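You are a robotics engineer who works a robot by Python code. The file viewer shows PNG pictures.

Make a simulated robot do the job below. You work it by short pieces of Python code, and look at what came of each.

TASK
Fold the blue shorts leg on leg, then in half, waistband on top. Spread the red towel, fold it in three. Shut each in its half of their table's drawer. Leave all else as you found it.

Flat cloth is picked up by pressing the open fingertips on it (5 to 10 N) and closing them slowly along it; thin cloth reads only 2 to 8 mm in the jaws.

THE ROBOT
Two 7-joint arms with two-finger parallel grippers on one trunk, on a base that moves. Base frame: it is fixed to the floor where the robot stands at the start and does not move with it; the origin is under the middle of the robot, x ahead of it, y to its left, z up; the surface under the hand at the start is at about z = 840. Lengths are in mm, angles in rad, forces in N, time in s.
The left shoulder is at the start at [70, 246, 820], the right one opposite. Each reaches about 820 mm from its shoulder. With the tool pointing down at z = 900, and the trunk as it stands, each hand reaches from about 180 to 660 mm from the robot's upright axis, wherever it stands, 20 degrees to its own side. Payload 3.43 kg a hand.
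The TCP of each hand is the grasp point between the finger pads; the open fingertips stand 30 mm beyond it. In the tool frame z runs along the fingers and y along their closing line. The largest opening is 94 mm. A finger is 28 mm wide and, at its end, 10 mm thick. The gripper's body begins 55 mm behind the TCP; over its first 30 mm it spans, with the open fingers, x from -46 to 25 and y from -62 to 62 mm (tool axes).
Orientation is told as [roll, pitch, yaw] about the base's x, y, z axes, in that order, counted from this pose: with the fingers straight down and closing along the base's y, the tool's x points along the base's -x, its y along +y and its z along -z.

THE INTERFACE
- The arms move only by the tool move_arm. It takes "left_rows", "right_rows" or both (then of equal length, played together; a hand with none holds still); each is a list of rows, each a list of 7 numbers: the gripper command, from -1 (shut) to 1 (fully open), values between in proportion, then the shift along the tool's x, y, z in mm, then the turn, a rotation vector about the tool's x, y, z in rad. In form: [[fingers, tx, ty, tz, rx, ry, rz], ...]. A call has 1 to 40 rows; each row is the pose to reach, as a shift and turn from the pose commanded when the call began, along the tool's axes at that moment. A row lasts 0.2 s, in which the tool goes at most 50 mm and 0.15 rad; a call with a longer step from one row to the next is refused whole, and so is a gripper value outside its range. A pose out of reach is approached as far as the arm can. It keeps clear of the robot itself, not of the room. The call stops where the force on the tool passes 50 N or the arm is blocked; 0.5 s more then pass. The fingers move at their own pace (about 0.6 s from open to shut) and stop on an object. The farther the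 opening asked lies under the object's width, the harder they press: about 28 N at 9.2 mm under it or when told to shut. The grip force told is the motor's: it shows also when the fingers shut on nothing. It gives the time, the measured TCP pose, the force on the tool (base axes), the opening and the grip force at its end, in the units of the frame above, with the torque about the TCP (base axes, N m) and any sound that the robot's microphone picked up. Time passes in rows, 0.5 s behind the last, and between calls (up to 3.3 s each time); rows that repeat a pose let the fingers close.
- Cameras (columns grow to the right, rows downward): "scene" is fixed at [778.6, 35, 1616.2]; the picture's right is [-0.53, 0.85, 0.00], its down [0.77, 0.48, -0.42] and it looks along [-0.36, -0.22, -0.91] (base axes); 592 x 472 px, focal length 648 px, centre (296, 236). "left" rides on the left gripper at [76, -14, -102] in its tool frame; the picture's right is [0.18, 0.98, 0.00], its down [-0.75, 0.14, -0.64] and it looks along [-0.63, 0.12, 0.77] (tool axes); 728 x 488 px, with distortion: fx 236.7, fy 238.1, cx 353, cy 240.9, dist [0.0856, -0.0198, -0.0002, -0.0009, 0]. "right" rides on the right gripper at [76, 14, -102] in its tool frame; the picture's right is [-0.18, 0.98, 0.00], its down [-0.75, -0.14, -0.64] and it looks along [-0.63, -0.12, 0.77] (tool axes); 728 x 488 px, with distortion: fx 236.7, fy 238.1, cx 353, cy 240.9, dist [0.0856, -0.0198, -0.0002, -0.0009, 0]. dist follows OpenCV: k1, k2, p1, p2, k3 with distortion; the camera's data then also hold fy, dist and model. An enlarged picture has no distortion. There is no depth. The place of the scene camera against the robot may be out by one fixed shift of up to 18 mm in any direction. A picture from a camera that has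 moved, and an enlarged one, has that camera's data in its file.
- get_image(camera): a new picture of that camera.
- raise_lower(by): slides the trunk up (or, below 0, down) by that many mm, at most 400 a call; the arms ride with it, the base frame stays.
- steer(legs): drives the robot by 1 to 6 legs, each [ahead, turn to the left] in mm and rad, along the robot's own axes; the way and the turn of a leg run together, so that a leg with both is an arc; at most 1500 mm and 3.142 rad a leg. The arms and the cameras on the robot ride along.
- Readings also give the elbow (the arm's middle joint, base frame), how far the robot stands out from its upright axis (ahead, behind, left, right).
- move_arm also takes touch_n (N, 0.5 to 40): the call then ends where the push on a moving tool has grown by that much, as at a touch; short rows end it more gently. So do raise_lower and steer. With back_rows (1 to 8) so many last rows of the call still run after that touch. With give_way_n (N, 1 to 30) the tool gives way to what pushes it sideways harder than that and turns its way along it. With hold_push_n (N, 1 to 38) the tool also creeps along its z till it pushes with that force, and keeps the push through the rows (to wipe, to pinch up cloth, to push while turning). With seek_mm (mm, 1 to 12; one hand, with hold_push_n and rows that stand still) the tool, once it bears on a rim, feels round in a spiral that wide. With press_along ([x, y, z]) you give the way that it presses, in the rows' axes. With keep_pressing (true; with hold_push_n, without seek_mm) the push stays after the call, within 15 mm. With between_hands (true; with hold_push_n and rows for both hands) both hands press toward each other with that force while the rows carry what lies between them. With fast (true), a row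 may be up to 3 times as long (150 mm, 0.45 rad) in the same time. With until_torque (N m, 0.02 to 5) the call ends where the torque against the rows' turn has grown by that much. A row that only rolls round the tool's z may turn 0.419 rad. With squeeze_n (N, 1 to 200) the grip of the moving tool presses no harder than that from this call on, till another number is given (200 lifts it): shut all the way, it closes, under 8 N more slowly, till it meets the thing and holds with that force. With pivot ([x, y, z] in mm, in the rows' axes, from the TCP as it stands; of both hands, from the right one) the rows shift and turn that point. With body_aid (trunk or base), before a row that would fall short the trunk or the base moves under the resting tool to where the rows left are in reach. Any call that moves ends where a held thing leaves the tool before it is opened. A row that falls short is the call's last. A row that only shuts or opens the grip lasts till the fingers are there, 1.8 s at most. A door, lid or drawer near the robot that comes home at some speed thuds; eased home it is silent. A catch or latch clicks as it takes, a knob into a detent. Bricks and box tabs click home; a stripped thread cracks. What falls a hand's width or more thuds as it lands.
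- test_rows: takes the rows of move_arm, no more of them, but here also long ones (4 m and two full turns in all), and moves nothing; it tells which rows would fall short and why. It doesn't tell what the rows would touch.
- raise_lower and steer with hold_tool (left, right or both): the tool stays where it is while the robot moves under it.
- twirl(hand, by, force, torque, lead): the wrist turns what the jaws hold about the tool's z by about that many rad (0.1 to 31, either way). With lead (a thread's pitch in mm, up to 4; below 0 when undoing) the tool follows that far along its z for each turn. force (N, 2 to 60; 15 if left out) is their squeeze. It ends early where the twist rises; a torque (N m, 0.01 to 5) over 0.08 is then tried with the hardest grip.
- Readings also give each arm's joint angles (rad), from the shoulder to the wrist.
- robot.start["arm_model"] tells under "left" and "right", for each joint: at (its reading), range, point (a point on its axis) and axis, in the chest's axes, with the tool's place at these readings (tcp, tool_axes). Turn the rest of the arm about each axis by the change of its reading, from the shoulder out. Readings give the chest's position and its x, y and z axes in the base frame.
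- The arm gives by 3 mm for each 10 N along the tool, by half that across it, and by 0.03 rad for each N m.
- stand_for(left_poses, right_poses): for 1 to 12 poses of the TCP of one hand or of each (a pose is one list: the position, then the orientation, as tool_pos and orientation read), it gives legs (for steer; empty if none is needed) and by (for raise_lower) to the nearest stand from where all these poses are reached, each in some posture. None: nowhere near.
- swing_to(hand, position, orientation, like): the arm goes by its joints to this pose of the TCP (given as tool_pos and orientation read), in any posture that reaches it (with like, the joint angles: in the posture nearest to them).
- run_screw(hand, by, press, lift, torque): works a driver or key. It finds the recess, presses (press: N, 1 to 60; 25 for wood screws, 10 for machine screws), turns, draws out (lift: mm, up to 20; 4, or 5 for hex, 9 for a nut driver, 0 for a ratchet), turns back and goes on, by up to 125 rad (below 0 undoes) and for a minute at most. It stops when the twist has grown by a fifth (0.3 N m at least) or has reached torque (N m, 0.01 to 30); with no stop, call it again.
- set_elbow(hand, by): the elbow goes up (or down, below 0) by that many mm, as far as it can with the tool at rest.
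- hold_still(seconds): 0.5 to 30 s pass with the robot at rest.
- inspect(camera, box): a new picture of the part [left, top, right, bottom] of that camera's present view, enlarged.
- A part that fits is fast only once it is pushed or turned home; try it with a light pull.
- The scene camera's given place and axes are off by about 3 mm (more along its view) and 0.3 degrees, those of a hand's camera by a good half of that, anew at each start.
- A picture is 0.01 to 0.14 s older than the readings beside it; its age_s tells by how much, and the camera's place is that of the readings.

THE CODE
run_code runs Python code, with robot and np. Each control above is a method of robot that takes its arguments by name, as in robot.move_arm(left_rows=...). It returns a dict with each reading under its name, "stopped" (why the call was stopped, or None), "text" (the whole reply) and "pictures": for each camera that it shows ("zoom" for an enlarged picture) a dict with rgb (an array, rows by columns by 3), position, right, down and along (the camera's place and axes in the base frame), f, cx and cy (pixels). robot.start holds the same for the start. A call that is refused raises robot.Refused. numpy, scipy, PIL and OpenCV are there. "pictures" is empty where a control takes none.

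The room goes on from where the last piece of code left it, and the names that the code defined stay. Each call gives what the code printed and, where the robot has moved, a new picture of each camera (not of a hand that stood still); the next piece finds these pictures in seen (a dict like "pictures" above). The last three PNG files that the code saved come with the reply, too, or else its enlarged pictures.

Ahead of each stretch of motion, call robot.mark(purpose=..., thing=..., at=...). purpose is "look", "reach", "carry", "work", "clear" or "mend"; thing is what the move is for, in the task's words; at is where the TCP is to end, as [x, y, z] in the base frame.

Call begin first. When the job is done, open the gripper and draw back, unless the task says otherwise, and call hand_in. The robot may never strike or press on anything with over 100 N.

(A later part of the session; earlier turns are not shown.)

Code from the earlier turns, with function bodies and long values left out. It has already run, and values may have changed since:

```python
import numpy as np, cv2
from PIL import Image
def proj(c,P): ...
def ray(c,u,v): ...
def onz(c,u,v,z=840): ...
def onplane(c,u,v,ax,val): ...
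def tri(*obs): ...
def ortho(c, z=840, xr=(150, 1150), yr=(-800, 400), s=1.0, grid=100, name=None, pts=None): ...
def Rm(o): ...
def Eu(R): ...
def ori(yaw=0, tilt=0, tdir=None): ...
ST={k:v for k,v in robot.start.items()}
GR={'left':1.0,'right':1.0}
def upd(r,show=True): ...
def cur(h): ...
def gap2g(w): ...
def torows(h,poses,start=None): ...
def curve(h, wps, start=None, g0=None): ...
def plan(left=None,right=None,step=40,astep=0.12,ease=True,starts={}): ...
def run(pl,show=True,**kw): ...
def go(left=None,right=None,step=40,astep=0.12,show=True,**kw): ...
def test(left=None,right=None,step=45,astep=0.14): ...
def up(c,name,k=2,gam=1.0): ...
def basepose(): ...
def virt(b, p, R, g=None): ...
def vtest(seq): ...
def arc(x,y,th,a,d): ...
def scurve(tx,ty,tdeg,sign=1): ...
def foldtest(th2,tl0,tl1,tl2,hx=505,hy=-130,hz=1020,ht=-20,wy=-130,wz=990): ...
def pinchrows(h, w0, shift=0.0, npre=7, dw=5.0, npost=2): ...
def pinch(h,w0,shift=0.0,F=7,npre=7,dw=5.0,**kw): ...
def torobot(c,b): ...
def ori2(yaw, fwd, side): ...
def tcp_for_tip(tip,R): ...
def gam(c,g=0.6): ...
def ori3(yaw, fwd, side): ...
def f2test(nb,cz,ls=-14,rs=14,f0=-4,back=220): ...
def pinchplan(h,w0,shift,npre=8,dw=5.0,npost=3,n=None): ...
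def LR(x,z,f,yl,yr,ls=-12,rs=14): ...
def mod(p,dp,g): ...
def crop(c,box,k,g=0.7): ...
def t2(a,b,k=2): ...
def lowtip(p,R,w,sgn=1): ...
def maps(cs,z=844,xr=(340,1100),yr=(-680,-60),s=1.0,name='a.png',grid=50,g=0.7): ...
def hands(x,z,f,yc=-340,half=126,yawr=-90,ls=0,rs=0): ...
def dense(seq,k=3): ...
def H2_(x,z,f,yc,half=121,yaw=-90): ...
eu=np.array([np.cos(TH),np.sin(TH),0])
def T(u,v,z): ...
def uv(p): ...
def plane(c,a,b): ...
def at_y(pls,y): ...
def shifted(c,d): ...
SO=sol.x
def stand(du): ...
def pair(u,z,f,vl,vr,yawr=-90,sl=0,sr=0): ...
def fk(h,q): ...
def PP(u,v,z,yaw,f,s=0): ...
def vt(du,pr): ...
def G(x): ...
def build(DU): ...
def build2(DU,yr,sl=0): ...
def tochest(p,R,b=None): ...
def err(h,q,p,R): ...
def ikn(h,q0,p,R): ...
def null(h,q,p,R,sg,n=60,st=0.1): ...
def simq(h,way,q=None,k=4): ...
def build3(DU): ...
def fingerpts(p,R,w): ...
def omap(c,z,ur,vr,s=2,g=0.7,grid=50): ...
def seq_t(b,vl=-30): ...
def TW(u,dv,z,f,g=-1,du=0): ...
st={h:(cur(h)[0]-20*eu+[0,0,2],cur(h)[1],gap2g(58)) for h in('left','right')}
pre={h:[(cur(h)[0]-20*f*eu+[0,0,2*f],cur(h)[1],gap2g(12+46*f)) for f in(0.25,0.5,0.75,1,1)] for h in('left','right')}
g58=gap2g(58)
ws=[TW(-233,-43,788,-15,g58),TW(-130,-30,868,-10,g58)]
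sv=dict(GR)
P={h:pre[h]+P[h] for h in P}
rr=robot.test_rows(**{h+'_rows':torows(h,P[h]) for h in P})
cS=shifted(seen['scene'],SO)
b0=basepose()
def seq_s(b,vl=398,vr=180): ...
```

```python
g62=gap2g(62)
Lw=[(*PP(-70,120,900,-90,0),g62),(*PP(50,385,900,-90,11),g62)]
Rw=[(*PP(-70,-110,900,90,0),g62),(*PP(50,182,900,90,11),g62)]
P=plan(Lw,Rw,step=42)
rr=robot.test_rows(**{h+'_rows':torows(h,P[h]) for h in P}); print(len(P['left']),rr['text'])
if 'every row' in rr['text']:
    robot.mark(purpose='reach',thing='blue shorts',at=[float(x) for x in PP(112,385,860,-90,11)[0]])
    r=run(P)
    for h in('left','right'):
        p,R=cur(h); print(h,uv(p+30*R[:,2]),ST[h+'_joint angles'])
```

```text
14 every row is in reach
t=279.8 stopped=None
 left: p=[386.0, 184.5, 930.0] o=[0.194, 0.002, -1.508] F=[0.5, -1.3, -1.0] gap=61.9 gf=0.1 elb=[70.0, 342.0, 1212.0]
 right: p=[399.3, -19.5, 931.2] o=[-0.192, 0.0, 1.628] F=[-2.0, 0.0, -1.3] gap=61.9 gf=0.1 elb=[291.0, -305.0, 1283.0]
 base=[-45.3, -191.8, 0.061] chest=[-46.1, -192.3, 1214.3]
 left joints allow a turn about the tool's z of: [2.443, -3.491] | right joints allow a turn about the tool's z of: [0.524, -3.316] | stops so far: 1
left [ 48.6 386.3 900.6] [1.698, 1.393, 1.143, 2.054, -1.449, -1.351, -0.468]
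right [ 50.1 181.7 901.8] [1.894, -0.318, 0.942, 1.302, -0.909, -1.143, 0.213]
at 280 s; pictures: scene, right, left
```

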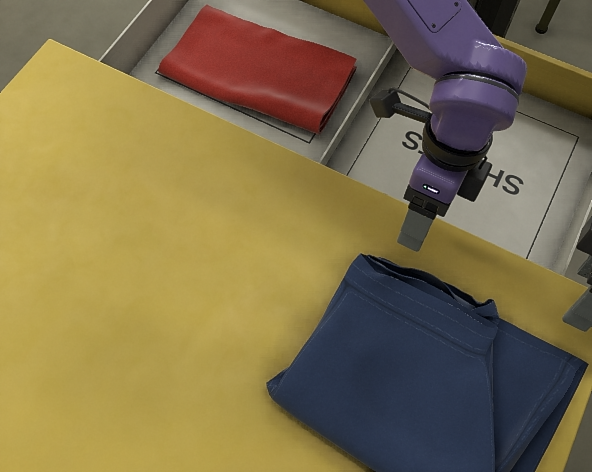

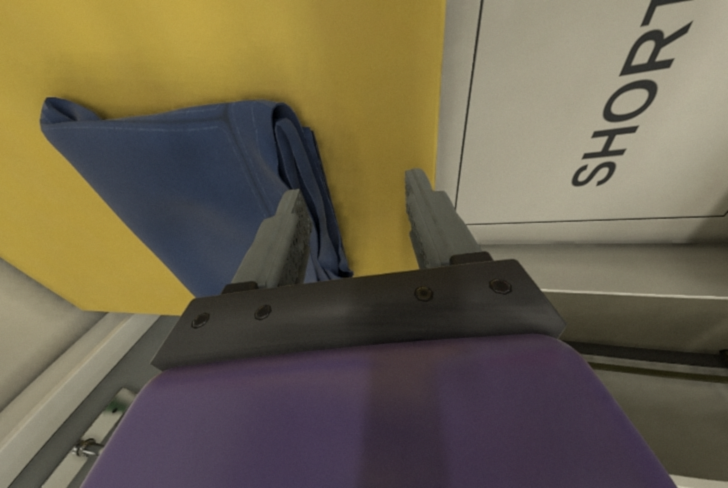

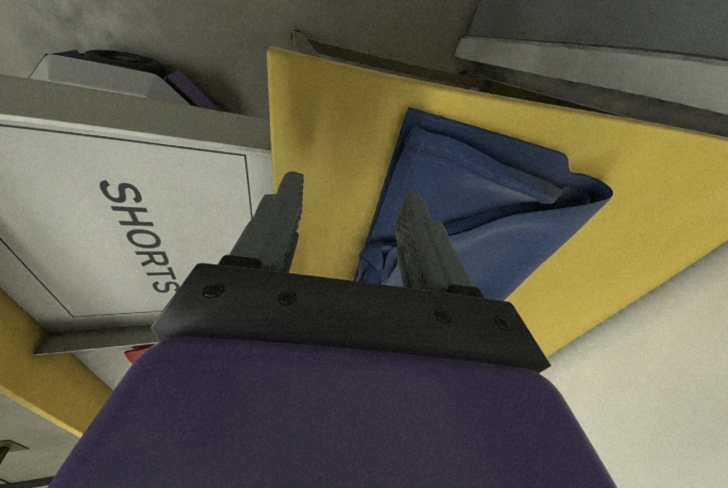

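```python
cL,cR=seen['left'],seen['right']
zl=robot.inspect(camera='left',box=[340,90,620,300])['pictures']['zoom']
zr=robot.inspect(camera='right',box=[190,85,390,290])['pictures']['zoom']
up(zl,'zl.png',1.5,0.45); up(zr,'zr.png',1.5,0.45)
Image.fromarray(np.hstack([omap(cL,845,(40,300),(270,460),s=3,g=0.45),omap(cR,845,(40,300),(90,290),s=3,g=0.45)])).save('m.png')
```

```text
at 280 s; pictures: zl.png, zr.png, m.png
```

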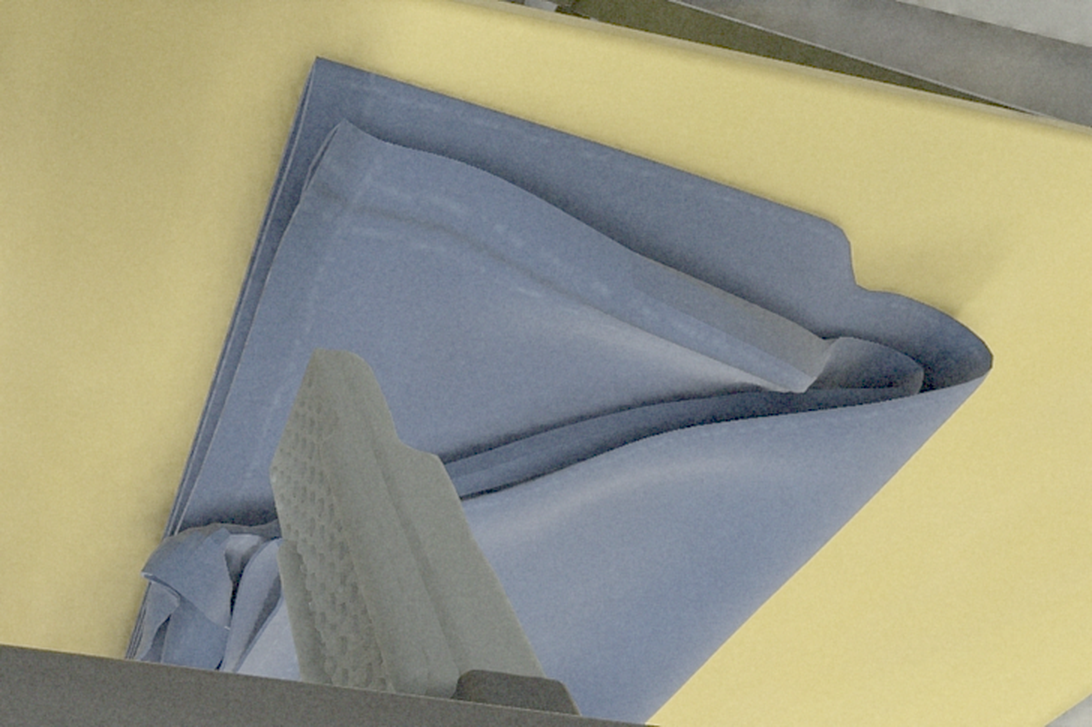

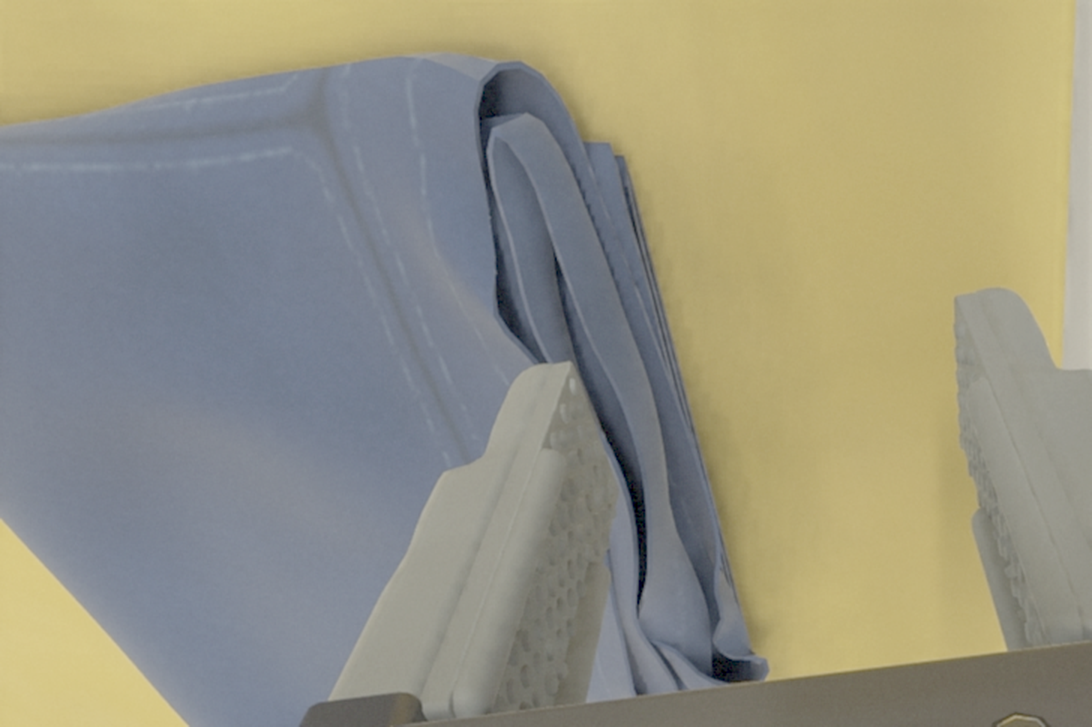

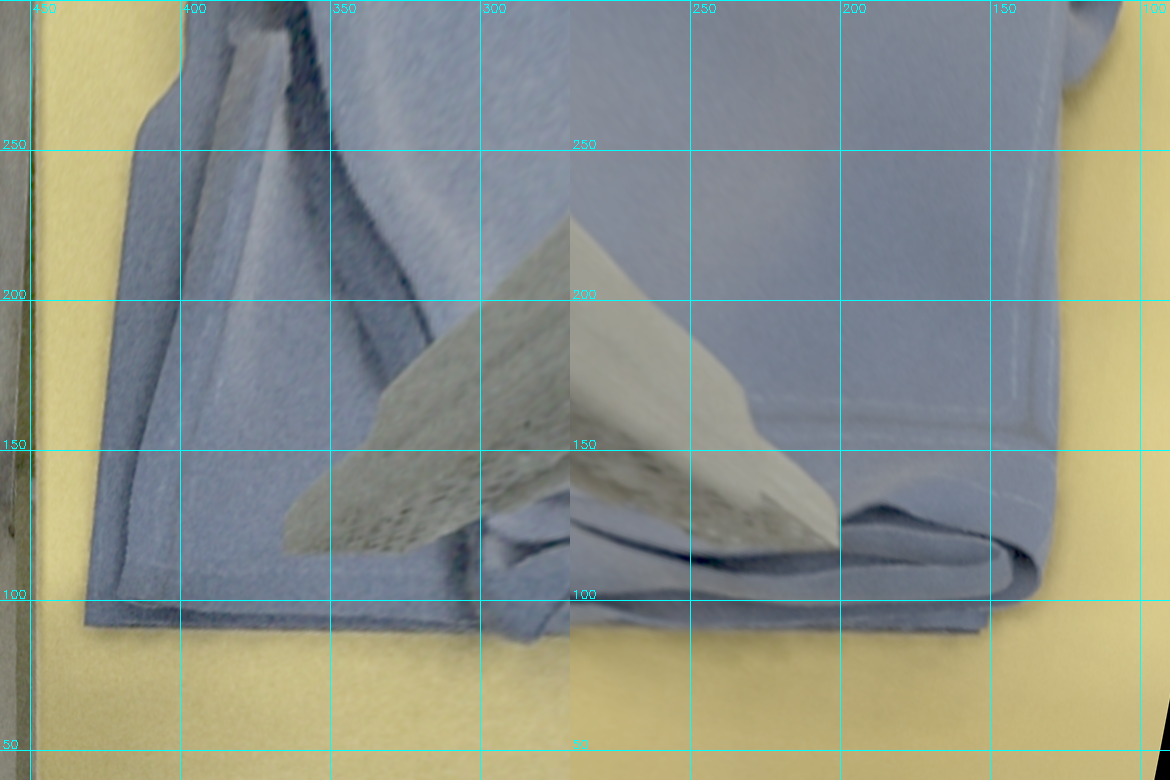

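```python
WL,WR=56,58; fL,fR=10,13.5
uL,uR=83+WL/2,82+WR/2; vL,vR=386,184
Lw=[(*PP(uL-8,vL,880,-90,fL),gap2g(WL)),(*PP(uL,vL,856,-90,fL),gap2g(WL))]
Rw=[(*PP(uR-8,vR,884,90,fR),gap2g(WR)),(*PP(uR,vR,860,90,fR),gap2g(WR))]
test(left=Lw+[G(PP(uL,vL,840,-90,fL)),G(PP(uL+30,vL,840,-90,fL))],right=Rw+[G(PP(uR,vR,840,90,fR)),G(PP(uR+32,vR,840,90,fR))],step=10)
P=plan(Lw,Rw,step=20)
rr=robot.test_rows(**{h+'_rows':torows(h,P[h]) for h in P}); print(len(P['left']),rr['text'])
if 'every row' in rr['text']:
    robot.mark(purpose='reach',thing='blue shorts',at=[float(x) for x in Lw[-1][0]])
    r=run(P)
    for h in('left','right'):
        p,R=cur(h); print(h,uv(p+30*R[:,2]),ST[h+'_joint angles'])
```

```text
15 rows: every row is in reach
6 every row is in reach
t=281.5 stopped=None
 left: p=[449.4, 186.9, 885.1] o=[0.178, -0.005, -1.51] F=[0.2, -0.2, 0.4] gap=56.0 gf=0.0 elb=[136.0, 319.0, 1201.0]
 right: p=[459.7, -13.2, 889.6] o=[-0.232, -0.002, 1.628] F=[-2.4, 0.9, -1.7] gap=58.0 gf=0.1 elb=[296.0, -298.0, 1213.0]
 base=[-45.3, -191.8, 0.061] chest=[-45.8, -191.9, 1213.0]
 left joints allow a turn about the tool's z of: [2.443, -3.491] | right joints allow a turn about the tool's z of: [1.222, -3.142] | stops so far: 1
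left [111.5 384.8 855.6] [1.56, 1.152, 1.187, 1.74, -1.421, -1.22, -0.581]
right [111.9 184.6 860.4] [1.632, -0.339, 0.976, 0.977, -1.059, -1.216, 0.087]
at 281 s; pictures: scene, right, left
```

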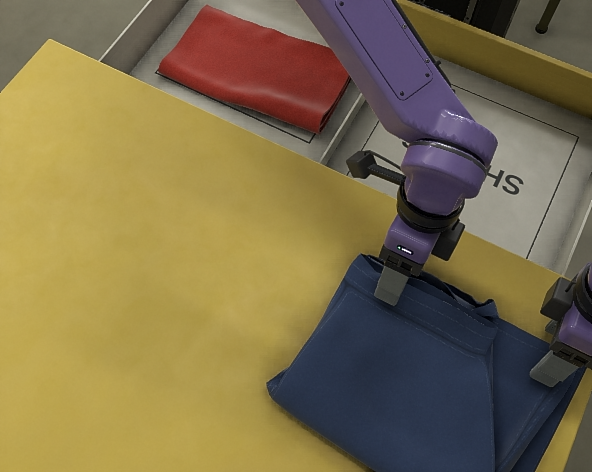

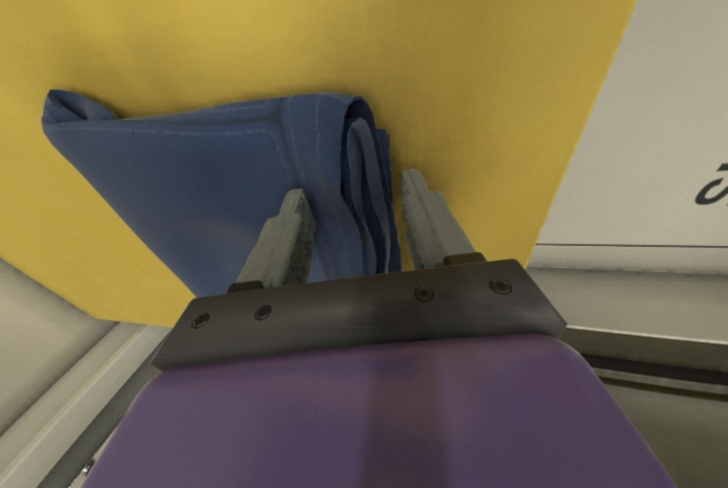

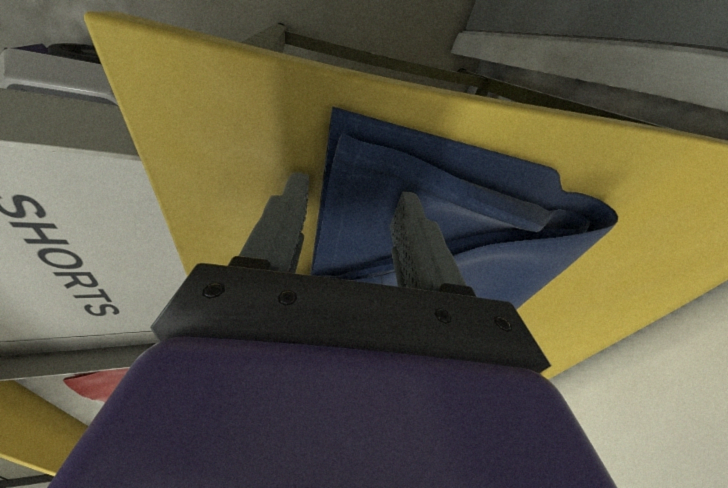

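```python
robot.mark(purpose='work',thing='blue shorts',at=[float(x) for x in PP(uL+24,vL,843,-90,fL)[0]])
r=upd(robot.move_arm(left_rows=pinchplan('left',WL,23*eu,npre=8,npost=3,n=11),right_rows=pinchplan('right',WR,21*eu,npre=8,npost=3,n=11),hold_push_n=8))
GR['left']=GR['right']=-1.0
for h in('left','right'):
    p,R=cur(h); print(h,uv(p+30*R[:,2]))
zl=robot.inspect(camera='left',box=[290,100,450,240])['pictures']['zoom']
zr=robot.inspect(camera='right',box=[260,85,420,235])['pictures']['zoom']
up(zl,'zl.png',1.3,0.45); up(zr,'zr.png',1.3,0.45)
```

```text
t=290.8 stopped=None
 left: p=[473.4, 187.2, 874.9] o=[0.185, -0.002, -1.511] F=[-1.8, -1.3, 7.8] gap=8.2 gf=10.6 elb=[158.9, 307.0, 1197.0]
 right: p=[481.1, -11.5, 879.4] o=[-0.241, -0.007, 1.632] F=[-3.9, 0.5, 7.3] gap=9.7 gf=28.4 elb=[289.0, -287.0, 1192.0]
 base=[-45.3, -191.8, 0.061] chest=[-48.7, -193.0, 1213.1]
 left joints allow a turn about the tool's z of: [2.269, -3.665] | right joints allow a turn about the tool's z of: [2.967, -2.967] | stops so far: 1
left [135.7 383.8 845.4]
right [133.6 185.3 850.3]
at 291 s; pictures: scene, right, left, zl.png, zr.png
```

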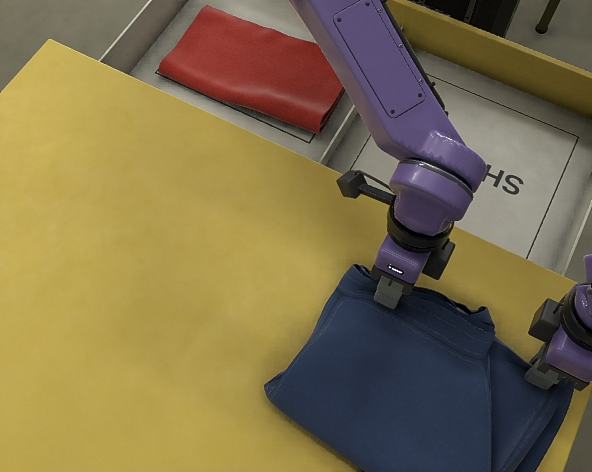

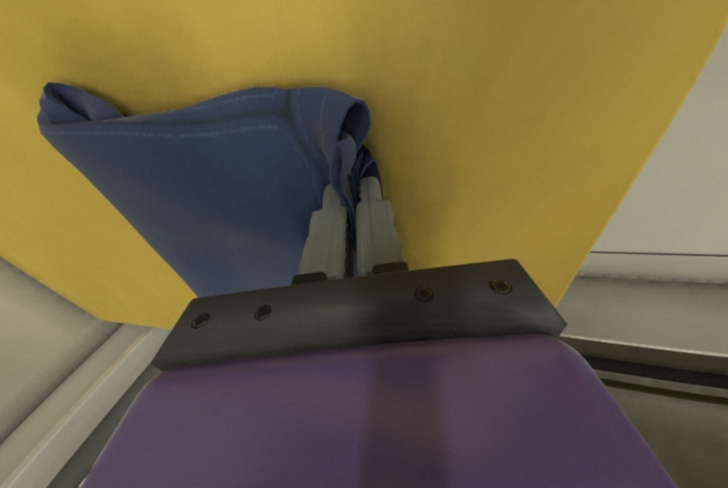

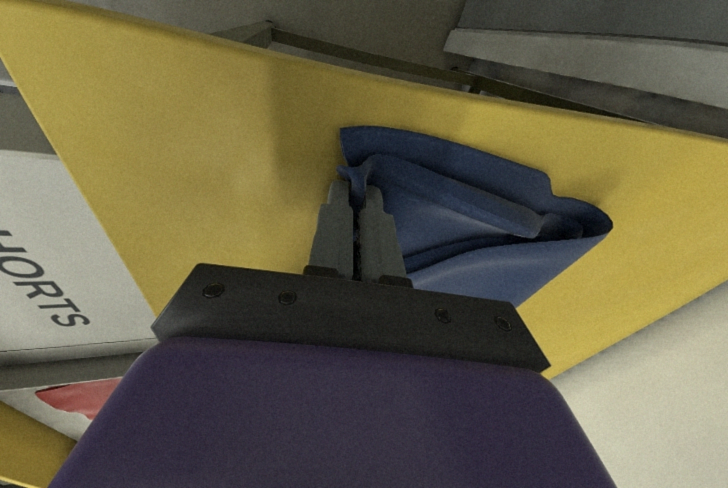

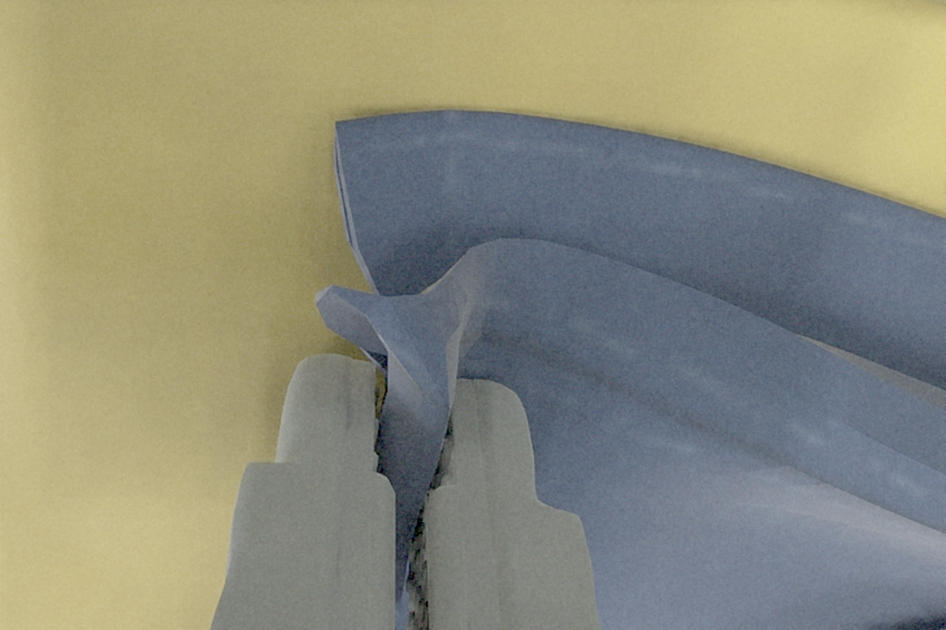

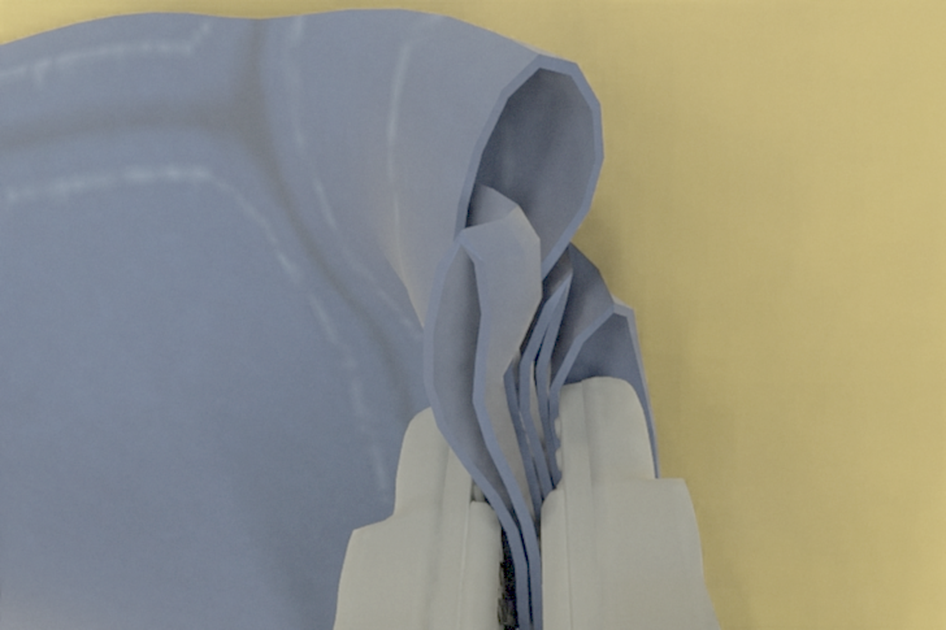

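```python
def SH(u,dv,z,fl,fr=None,g=-1,du=0): return (*PP(u,384+dv,z,-90,fl),g),(*PP(u+du,185+dv,z,90,fl if fr is None else fr),g)
ws=[SH(134,0,860,10,13,du=-2),SH(120,-4,878,10,12,du=-2)]
P=plan([w[0] for w in ws],[w[1] for w in ws],step=12)
P={h:[(cur(h)[0]+[0,0,0.5],cur(h)[1],-1),(cur(h)[0]+[0,0,1.5],cur(h)[1],-1),(cur(h)[0]+[0,0,3],cur(h)[1],-1)]+P[h] for h in P}
robot.mark(purpose='carry',thing='blue shorts',at=[float(x) for x in SH(-247,-87,746,-3)[0][0]])
r=run(P)
zl=robot.inspect(camera='left',box=[290,100,450,240])['pictures']['zoom']
zr=robot.inspect(camera='right',box=[260,85,420,235])['pictures']['zoom']
up(zl,'zl.png',1.3,0.45); up(zr,'zr.png',1.3,0.45)
```

```text
t=292.9 stopped=None
 left: p=[459.5, 183.7, 902.7] o=[0.166, 0.002, -1.513] F=[0.8, -2.1, -0.8] gap=5.5 gf=3.2 elb=[144.0, 315.0, 1209.0]
 right: p=[468.6, -16.2, 903.5] o=[-0.209, 0.007, 1.63] F=[-0.9, 1.6, -1.7] gap=8.4 gf=24.2 elb=[296.0, -298.0, 1218.0]
 base=[-45.2, -191.8, 0.061] chest=[-45.8, -191.9, 1213.1]
 left joints allow a turn about the tool's z of: [2.443, -3.665] | right joints allow a turn about the tool's z of: [1.222, -3.142] | stops so far: 1
at 293 s; pictures: scene, right, left, zl.png, zr.png
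```

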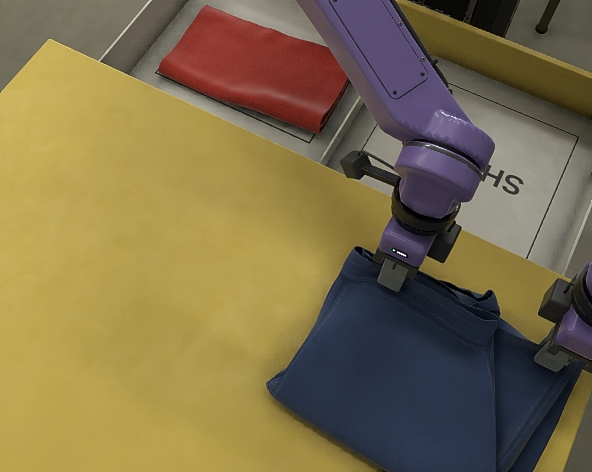

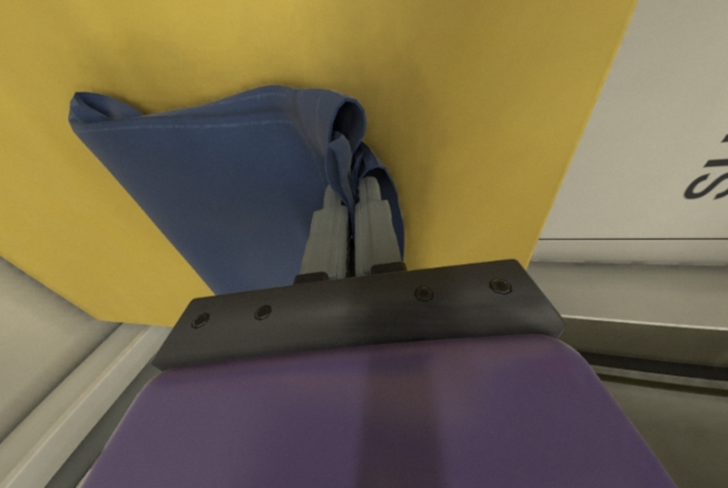

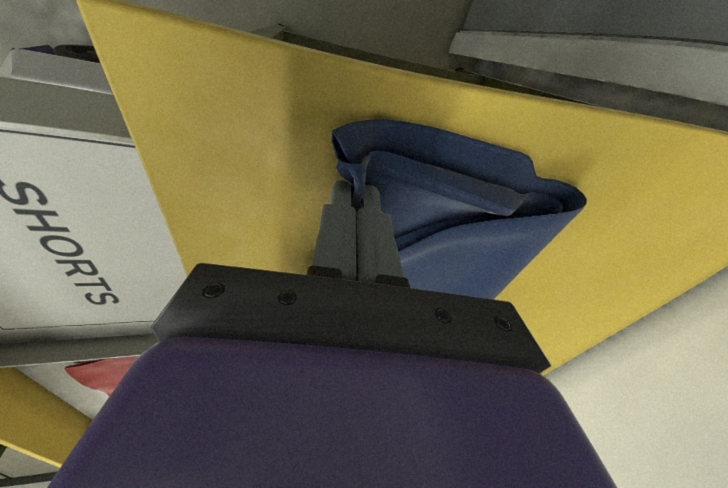

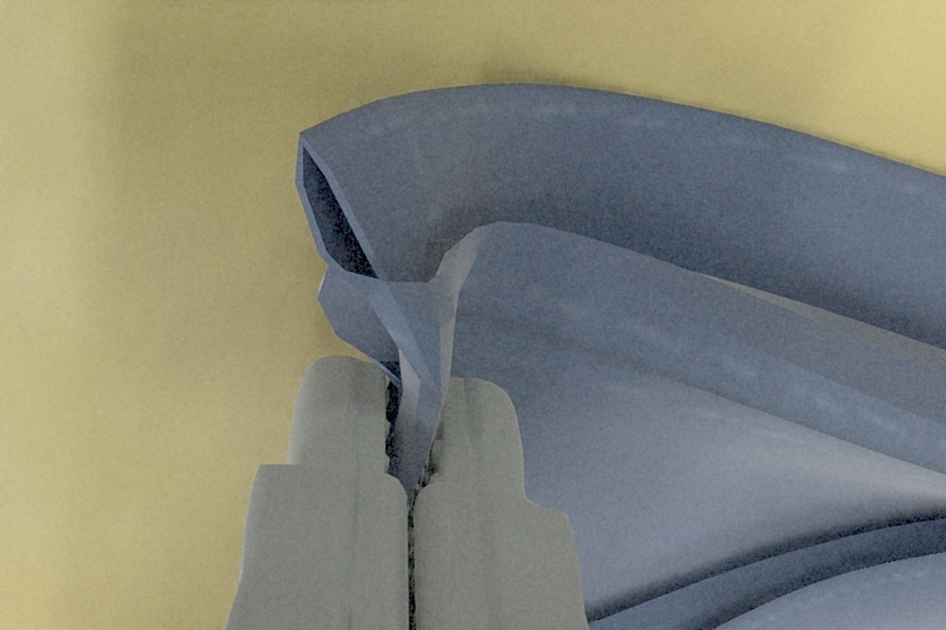

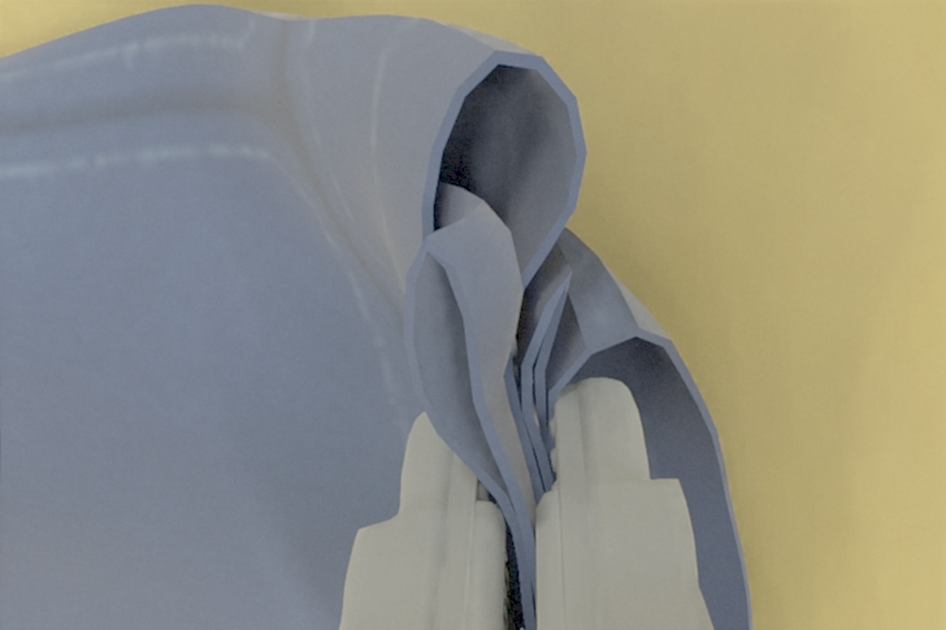

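```python
ws=[SH(70,-45,888,9,10),SH(5,-88,889,7,7),SH(-25,-89,886,6,6)]
P=plan([w[0] for w in ws],[w[1] for w in ws],step=18)
rr=robot.test_rows(**{h+'_rows':torows(h,P[h]) for h in P}); print(len(P['left']),rr['text'])
if 'every row' in rr['text']:
    robot.mark(purpose='carry',thing='blue shorts',at=[float(x) for x in SH(-250,-89,746,-3)[0][0]])
    r=run(P)
    for h in('left','right'):
        p,R=cur(h); print(h,uv(p+30*R[:,2]),ST[h+'_joint angles'])
```

```text
11 every row is in reach
t=295.5 stopped=None
 left: p=[320.9, 89.4, 916.1] o=[0.105, -0.004, -1.511] F=[0.7, -1.5, -0.8] gap=5.5 gf=3.2 elb=[99.0, 334.0, 1213.0]
 right: p=[332.4, -109.2, 916.2] o=[-0.098, 0.004, 1.63] F=[-1.4, 1.0, -2.7] gap=8.4 gf=24.7 elb=[310.0, -381.0, 1304.0]
 base=[-45.2, -191.8, 0.061] chest=[-45.9, -191.8, 1214.1]
 left joints allow a turn about the tool's z of: [2.793, -2.967] | right joints allow a turn about the tool's z of: [2.094, -3.491] | stops so far: 1
left [-24.5 294.9 886.3] [1.689, 1.285, 1.073, 2.293, -1.489, -1.433, -0.094]
right [-24.7  95.9 886.3] [1.948, -0.042, 0.955, 1.789, -1.096, -1.073, 0.398]
at 295 s; pictures: scene, right, left
```

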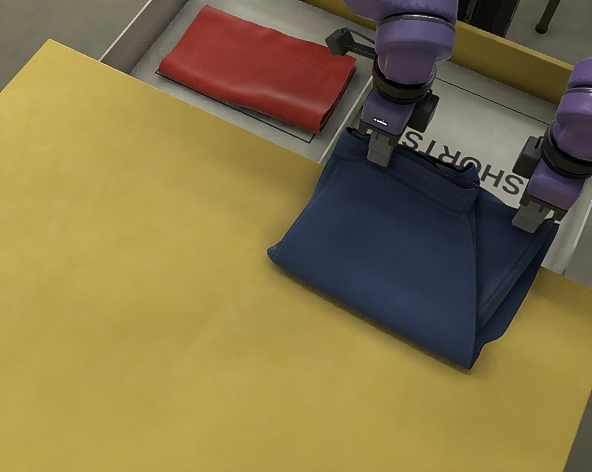

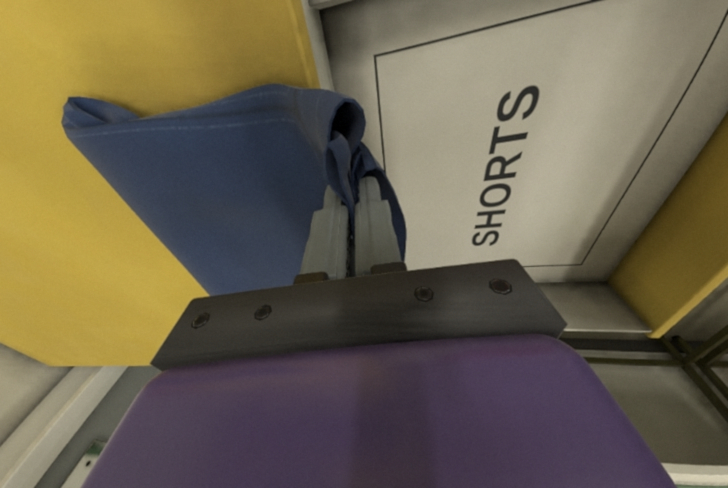

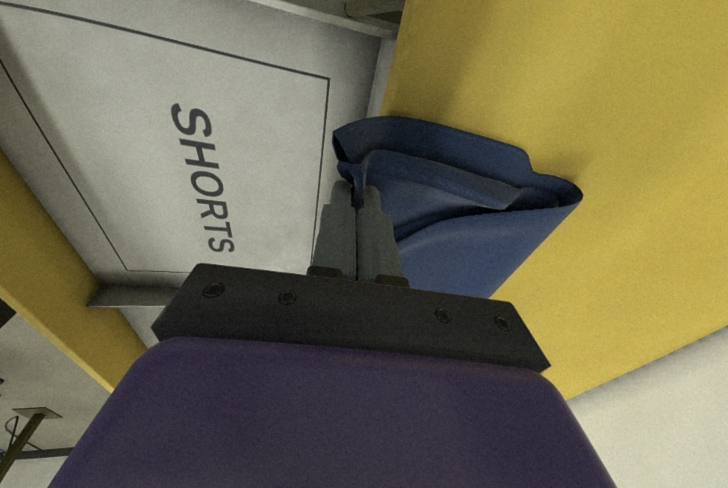

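```python
cS=shifted(seen['scene'],SO)
for px,z in [((268,252),850),((470,371),850),((499,339),842),((559,221),885),((346,129),890)]: print(px,uv(onz(cS,*px,z)))
ws=[SH(-100,-89,858,4),SH(-175,-89,812,1),SH(-238,-89,782,-3),SH(-251,-89,750,-4)]
P=plan([w[0] for w in ws],[w[1] for w in ws],step=16)
rr=robot.test_rows(**{h+'_rows':torows(h,P[h]) for h in P}); print(len(P['left']),rr['text'])
```

```text
(268, 252) [152.8  24.4 850. ]
(470, 371) [172.1 309.9 850. ]
(499, 339) [115.9 327.1 842. ]
(559, 221) [-45.4 332.  885. ]
(346, 129) [-37.9  37.3 890. ]
18 left hand would fall short: row 9, 10, 11, 12, 13, 14, 15, 16 (row 9: joint 4 at its end (1 is at the shoulder); short by 17.0 mm and 0.0 rad; another posture of the arm reaches the last pose; with body_aid the robot looks for a place from which the rows are in reach)
at 296 s; pictures: scene
```

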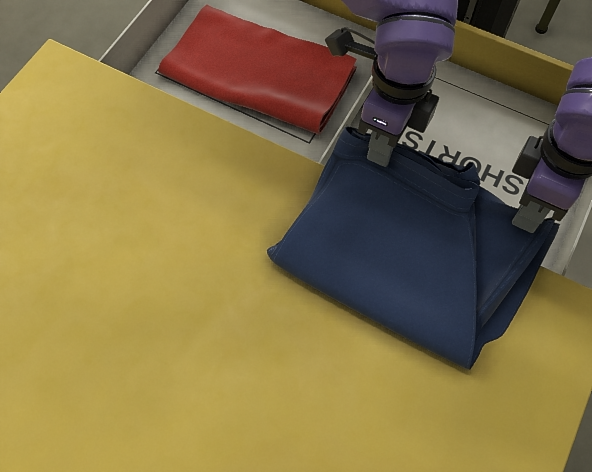

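```python
robot.mark(purpose='carry',thing='blue shorts',at=[float(x) for x in SH(-251,-89,750,-4)[0][0]])
r=upd(robot.steer(legs=[[-90,0]]))
for h in('left','right'):
    p,R=cur(h); print(h,uv(p+30*R[:,2]))
if not r['stopped'] and ST['left_finger_gap']>3 and ST['right_finger_gap']>5:
    ws=[SH(-140,-89,850,3),SH(-185,-89,810,1),SH(-238,-89,782,-3),SH(-251,-89,750,-4)]
    P=plan([w[0] for w in ws],[w[1] for w in ws],step=15)
    rr=robot.test_rows(**{h+'_rows':torows(h,P[h]) for h in P}); print(len(P['left']),rr['text'])
    if 'every row' in rr['text']:
        r=run(P)
        for h in('left','right'):
            p,R=cur(h); print(h,uv(p+30*R[:,2]),ST[h+'_joint angles'])
```

```text
t=297.9 stopped=None
 left: p=[229.6, 83.9, 916.6] o=[0.105, -0.002, -1.513] F=[0.2, -2.0, -1.1] gap=3.4 gf=27.7 elb=[8.0, 329.0, 1213.0]
 right: p=[240.7, -115.6, 916.1] o=[-0.103, -0.002, 1.63] F=[-1.3, 0.7, -3.3] gap=8.4 gf=24.5 elb=[220.0, -387.0, 1305.0]
 base=[-135.7, -197.0, 0.061] chest=[-137.5, -197.6, 1214.1]
 stops so far: 1
left [-116.   294.7  886.8]
right [-116.4   95.   886.3]
15 every row is in reach
t=301.4 stopped=None
 left: p=[100.3, 76.9, 780.3] o=[-0.071, -0.003, -1.511] F=[0.6, -1.8, -0.4] gap=3.4 gf=28.4 elb=[9.0, 326.0, 1171.0]
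 right: p=[112.0, -121.9, 780.0] o=[0.068, 0.003, 1.628] F=[-2.7, -0.2, -0.8] gap=8.4 gf=23.8 elb=[222.0, -340.0, 1205.0]
 base=[-135.7, -197.0, 0.061] chest=[-136.8, -197.4, 1213.8]
 left joints allow a turn about the tool's z of: [4.363, -2.967] | right joints allow a turn about the tool's z of: [2.094, -3.665] | stops so far: 1
left [-250.7  295.1  750.4] [1.365, 1.244, 0.85, 2.292, -1.922, -1.178, 0.016]
right [-250.4   96.   750.1] [1.613, -0.215, 0.801, 1.787, -1.398, -0.904, 0.656]
at 301 s; pictures: scene, right, left
```

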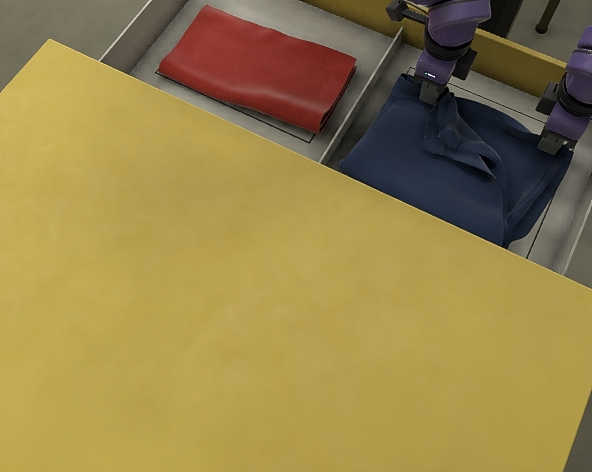

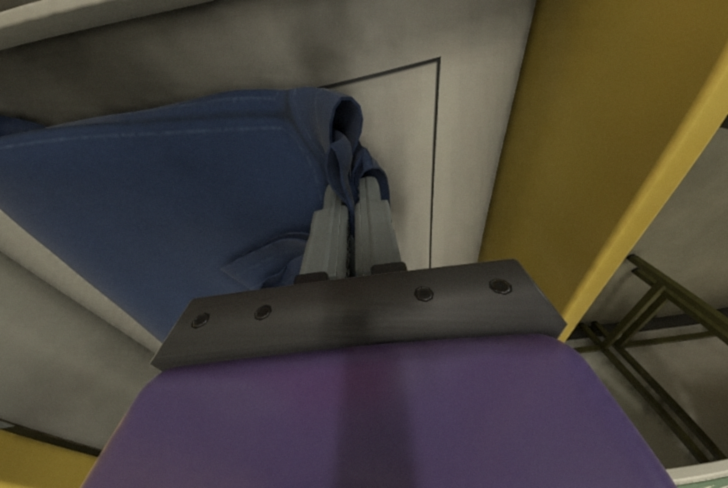

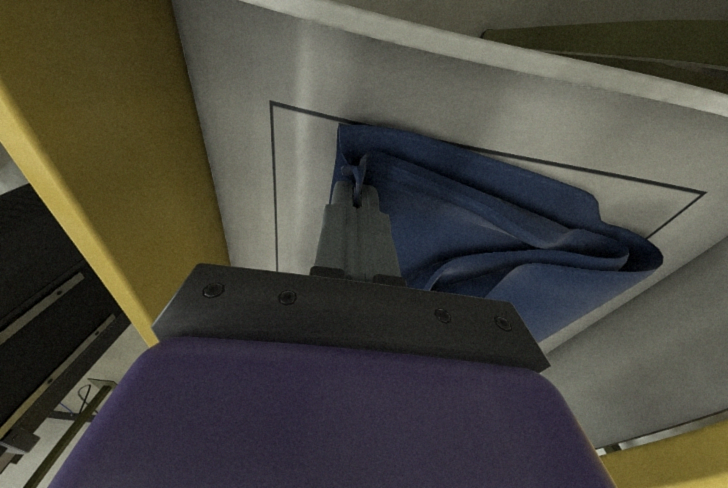

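```python
cS=shifted(seen['scene'],SO); cL,cR=seen['left'],seen['right']
zs=robot.inspect(camera='scene',box=[380,70,560,230])['pictures']['zoom']
up(zs,'zs.png',1.7,0.4)
zr=robot.inspect(camera='right',box=[170,190,330,320])['pictures']['zoom']; up(zr,'zr.png',1.3,0.4)
Image.fromarray(omap(shifted(zs,SO),750,(-320,-20),(20,370),s=3,g=0.4)).save('m.png')
```

```text
at 301 s; pictures: zs.png, zr.png, m.png
```

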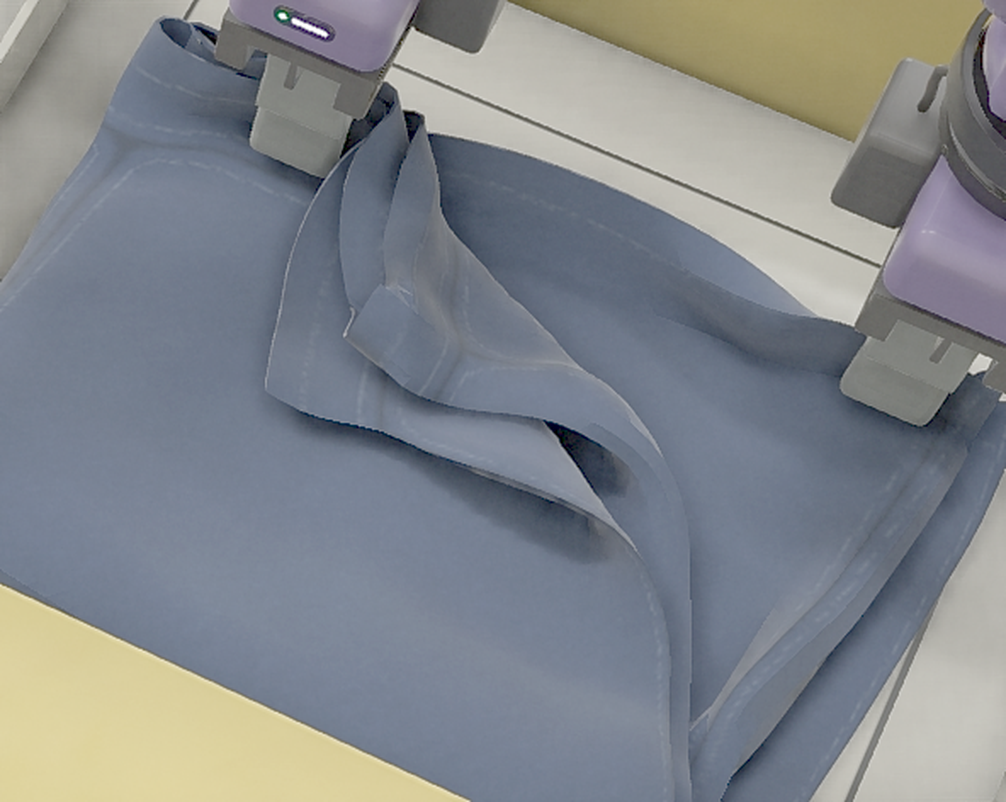

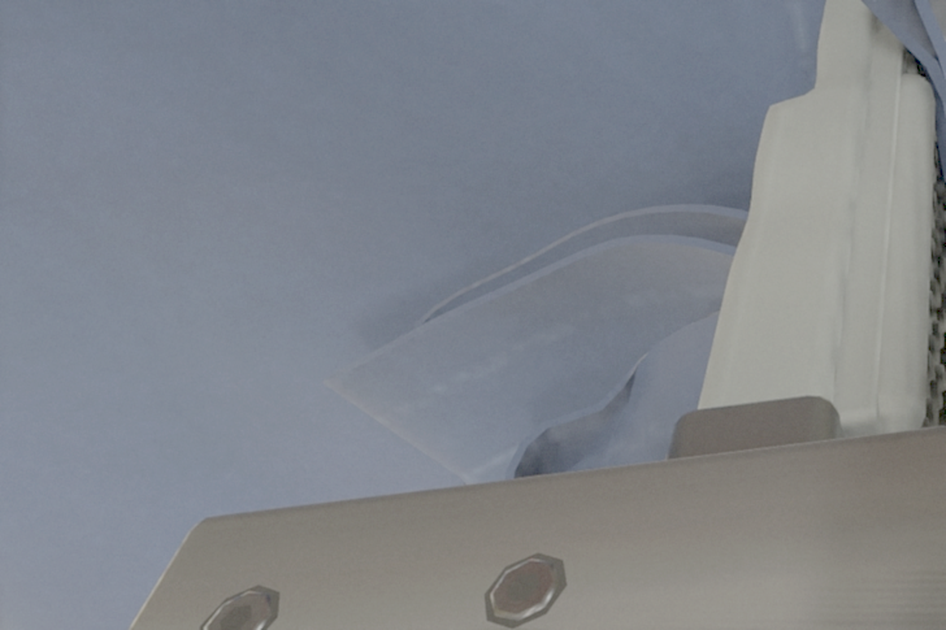

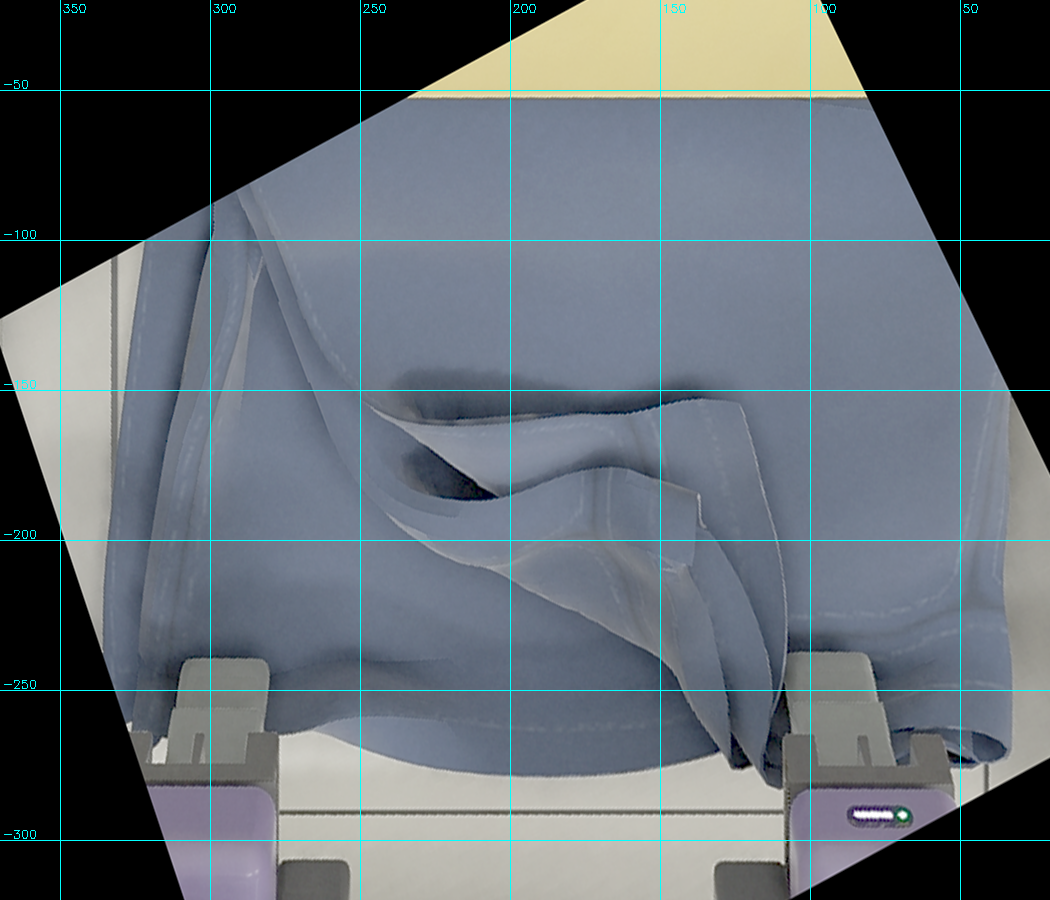

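```python
st={h:(cur(h)[0]-20*eu+[0,0,0],cur(h)[1]) for h in('left','right')}
pre={h:[(cur(h)[0]-20*f*eu,cur(h)[1],gap2g(8+50*f)) for f in(0.25,0.5,0.75,1,1)] for h in('left','right')}
Lw=[(*PP(-268,295,795,-90,-12),g58),(*PP(-225,285,835,-90,-8),g58),(*PP(-170,255,845,-90,0),g58)]
Rw=[(*PP(-268,96,795,90,-12),g58),(*PP(-235,60,850,90,-8),g58),(*PP(-200,-60,880,90,-4),g58)]
sv=dict(GR); GR['left']=GR['right']=g58
P=plan(Lw,Rw,step=30,starts=st); GR.update(sv)
P={h:pre[h]+P[h] for h in P}
rr=robot.test_rows(**{h+'_rows':torows(h,P[h]) for h in P}); print(len(P['left']),rr['text'])
if 'every row' in rr['text']:
    robot.mark(purpose='clear',thing='blue shorts',at=[float(x) for x in Lw[-1][0]])
    r=run(P)
    for h in('left','right'):
        p,R=cur(h); print(h,uv(p+30*R[:,2]),ST[h+'_joint angles'])
```

```text
15 every row is in reach
t=304.8 stopped=None
 left: p=[180.8, 40.2, 874.1] o=[0.004, 0.003, -1.513] F=[0.1, -1.6, -0.4] gap=57.6 gf=0.0 elb=[43.0, 315.0, 1200.0]
 right: p=[171.7, -275.8, 909.3] o=[0.075, -0.007, 1.634] F=[-1.9, 0.3, -1.0] gap=58.3 gf=0.1 elb=[205.0, -541.0, 1304.0]
 base=[-135.7, -197.0, 0.061] chest=[-136.8, -198.0, 1213.5]
 left joints allow a turn about the tool's z of: [2.967, -2.793] | right joints allow a turn about the tool's z of: [3.84, -3.491] | stops so far: 1
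left [-170.2  254.   844.1] [1.587, 1.152, 1.016, 2.337, -1.564, -1.405, 0.089]
right [-199.9  -60.8  879.4] [1.997, 0.489, 0.805, 2.304, -1.267, -1.056, 0.347]
at 305 s; pictures: scene, right, left
```

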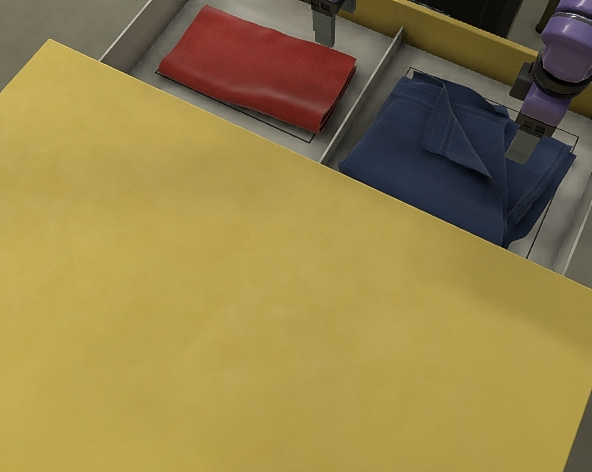

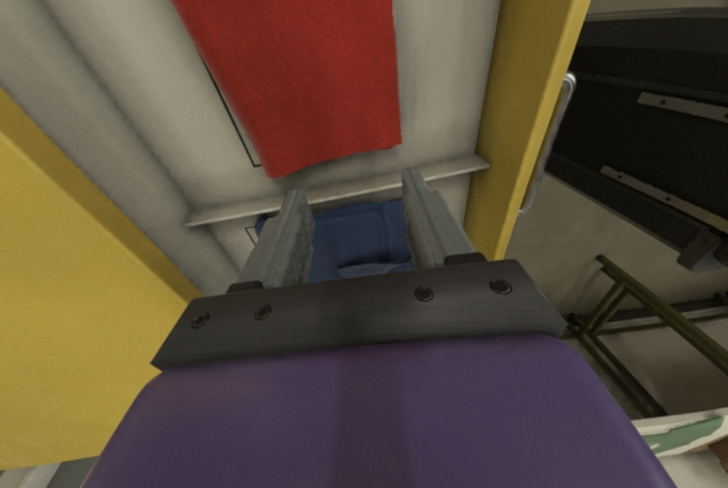

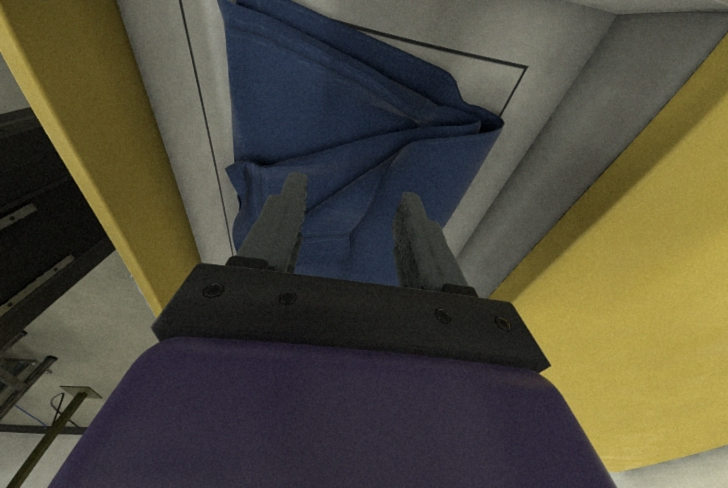

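```python
cS=shifted(seen['scene'],SO); cL,cR=seen['left'],seen['right']
zs=robot.inspect(camera='scene',box=[380,60,560,220])['pictures']['zoom']; up(zs,'zs.png',1.7,0.4)
zl=robot.inspect(camera='left',box=[210,90,470,300])['pictures']['zoom']; up(zl,'zl.png',1.6,0.4)
zr=robot.inspect(camera='right',box=[300,190,430,290])['pictures']['zoom']; up(zr,'zr.png',1.3,0.4)
zs=shifted(zs,SO)
print(zs['rgb'].shape,zl['rgb'].shape,zr['rgb'].shape)
```

```text
(472, 592, 3) (485, 728, 3) (485, 728, 3)
at 305 s; pictures: zs.png, zl.png, zr.png
```

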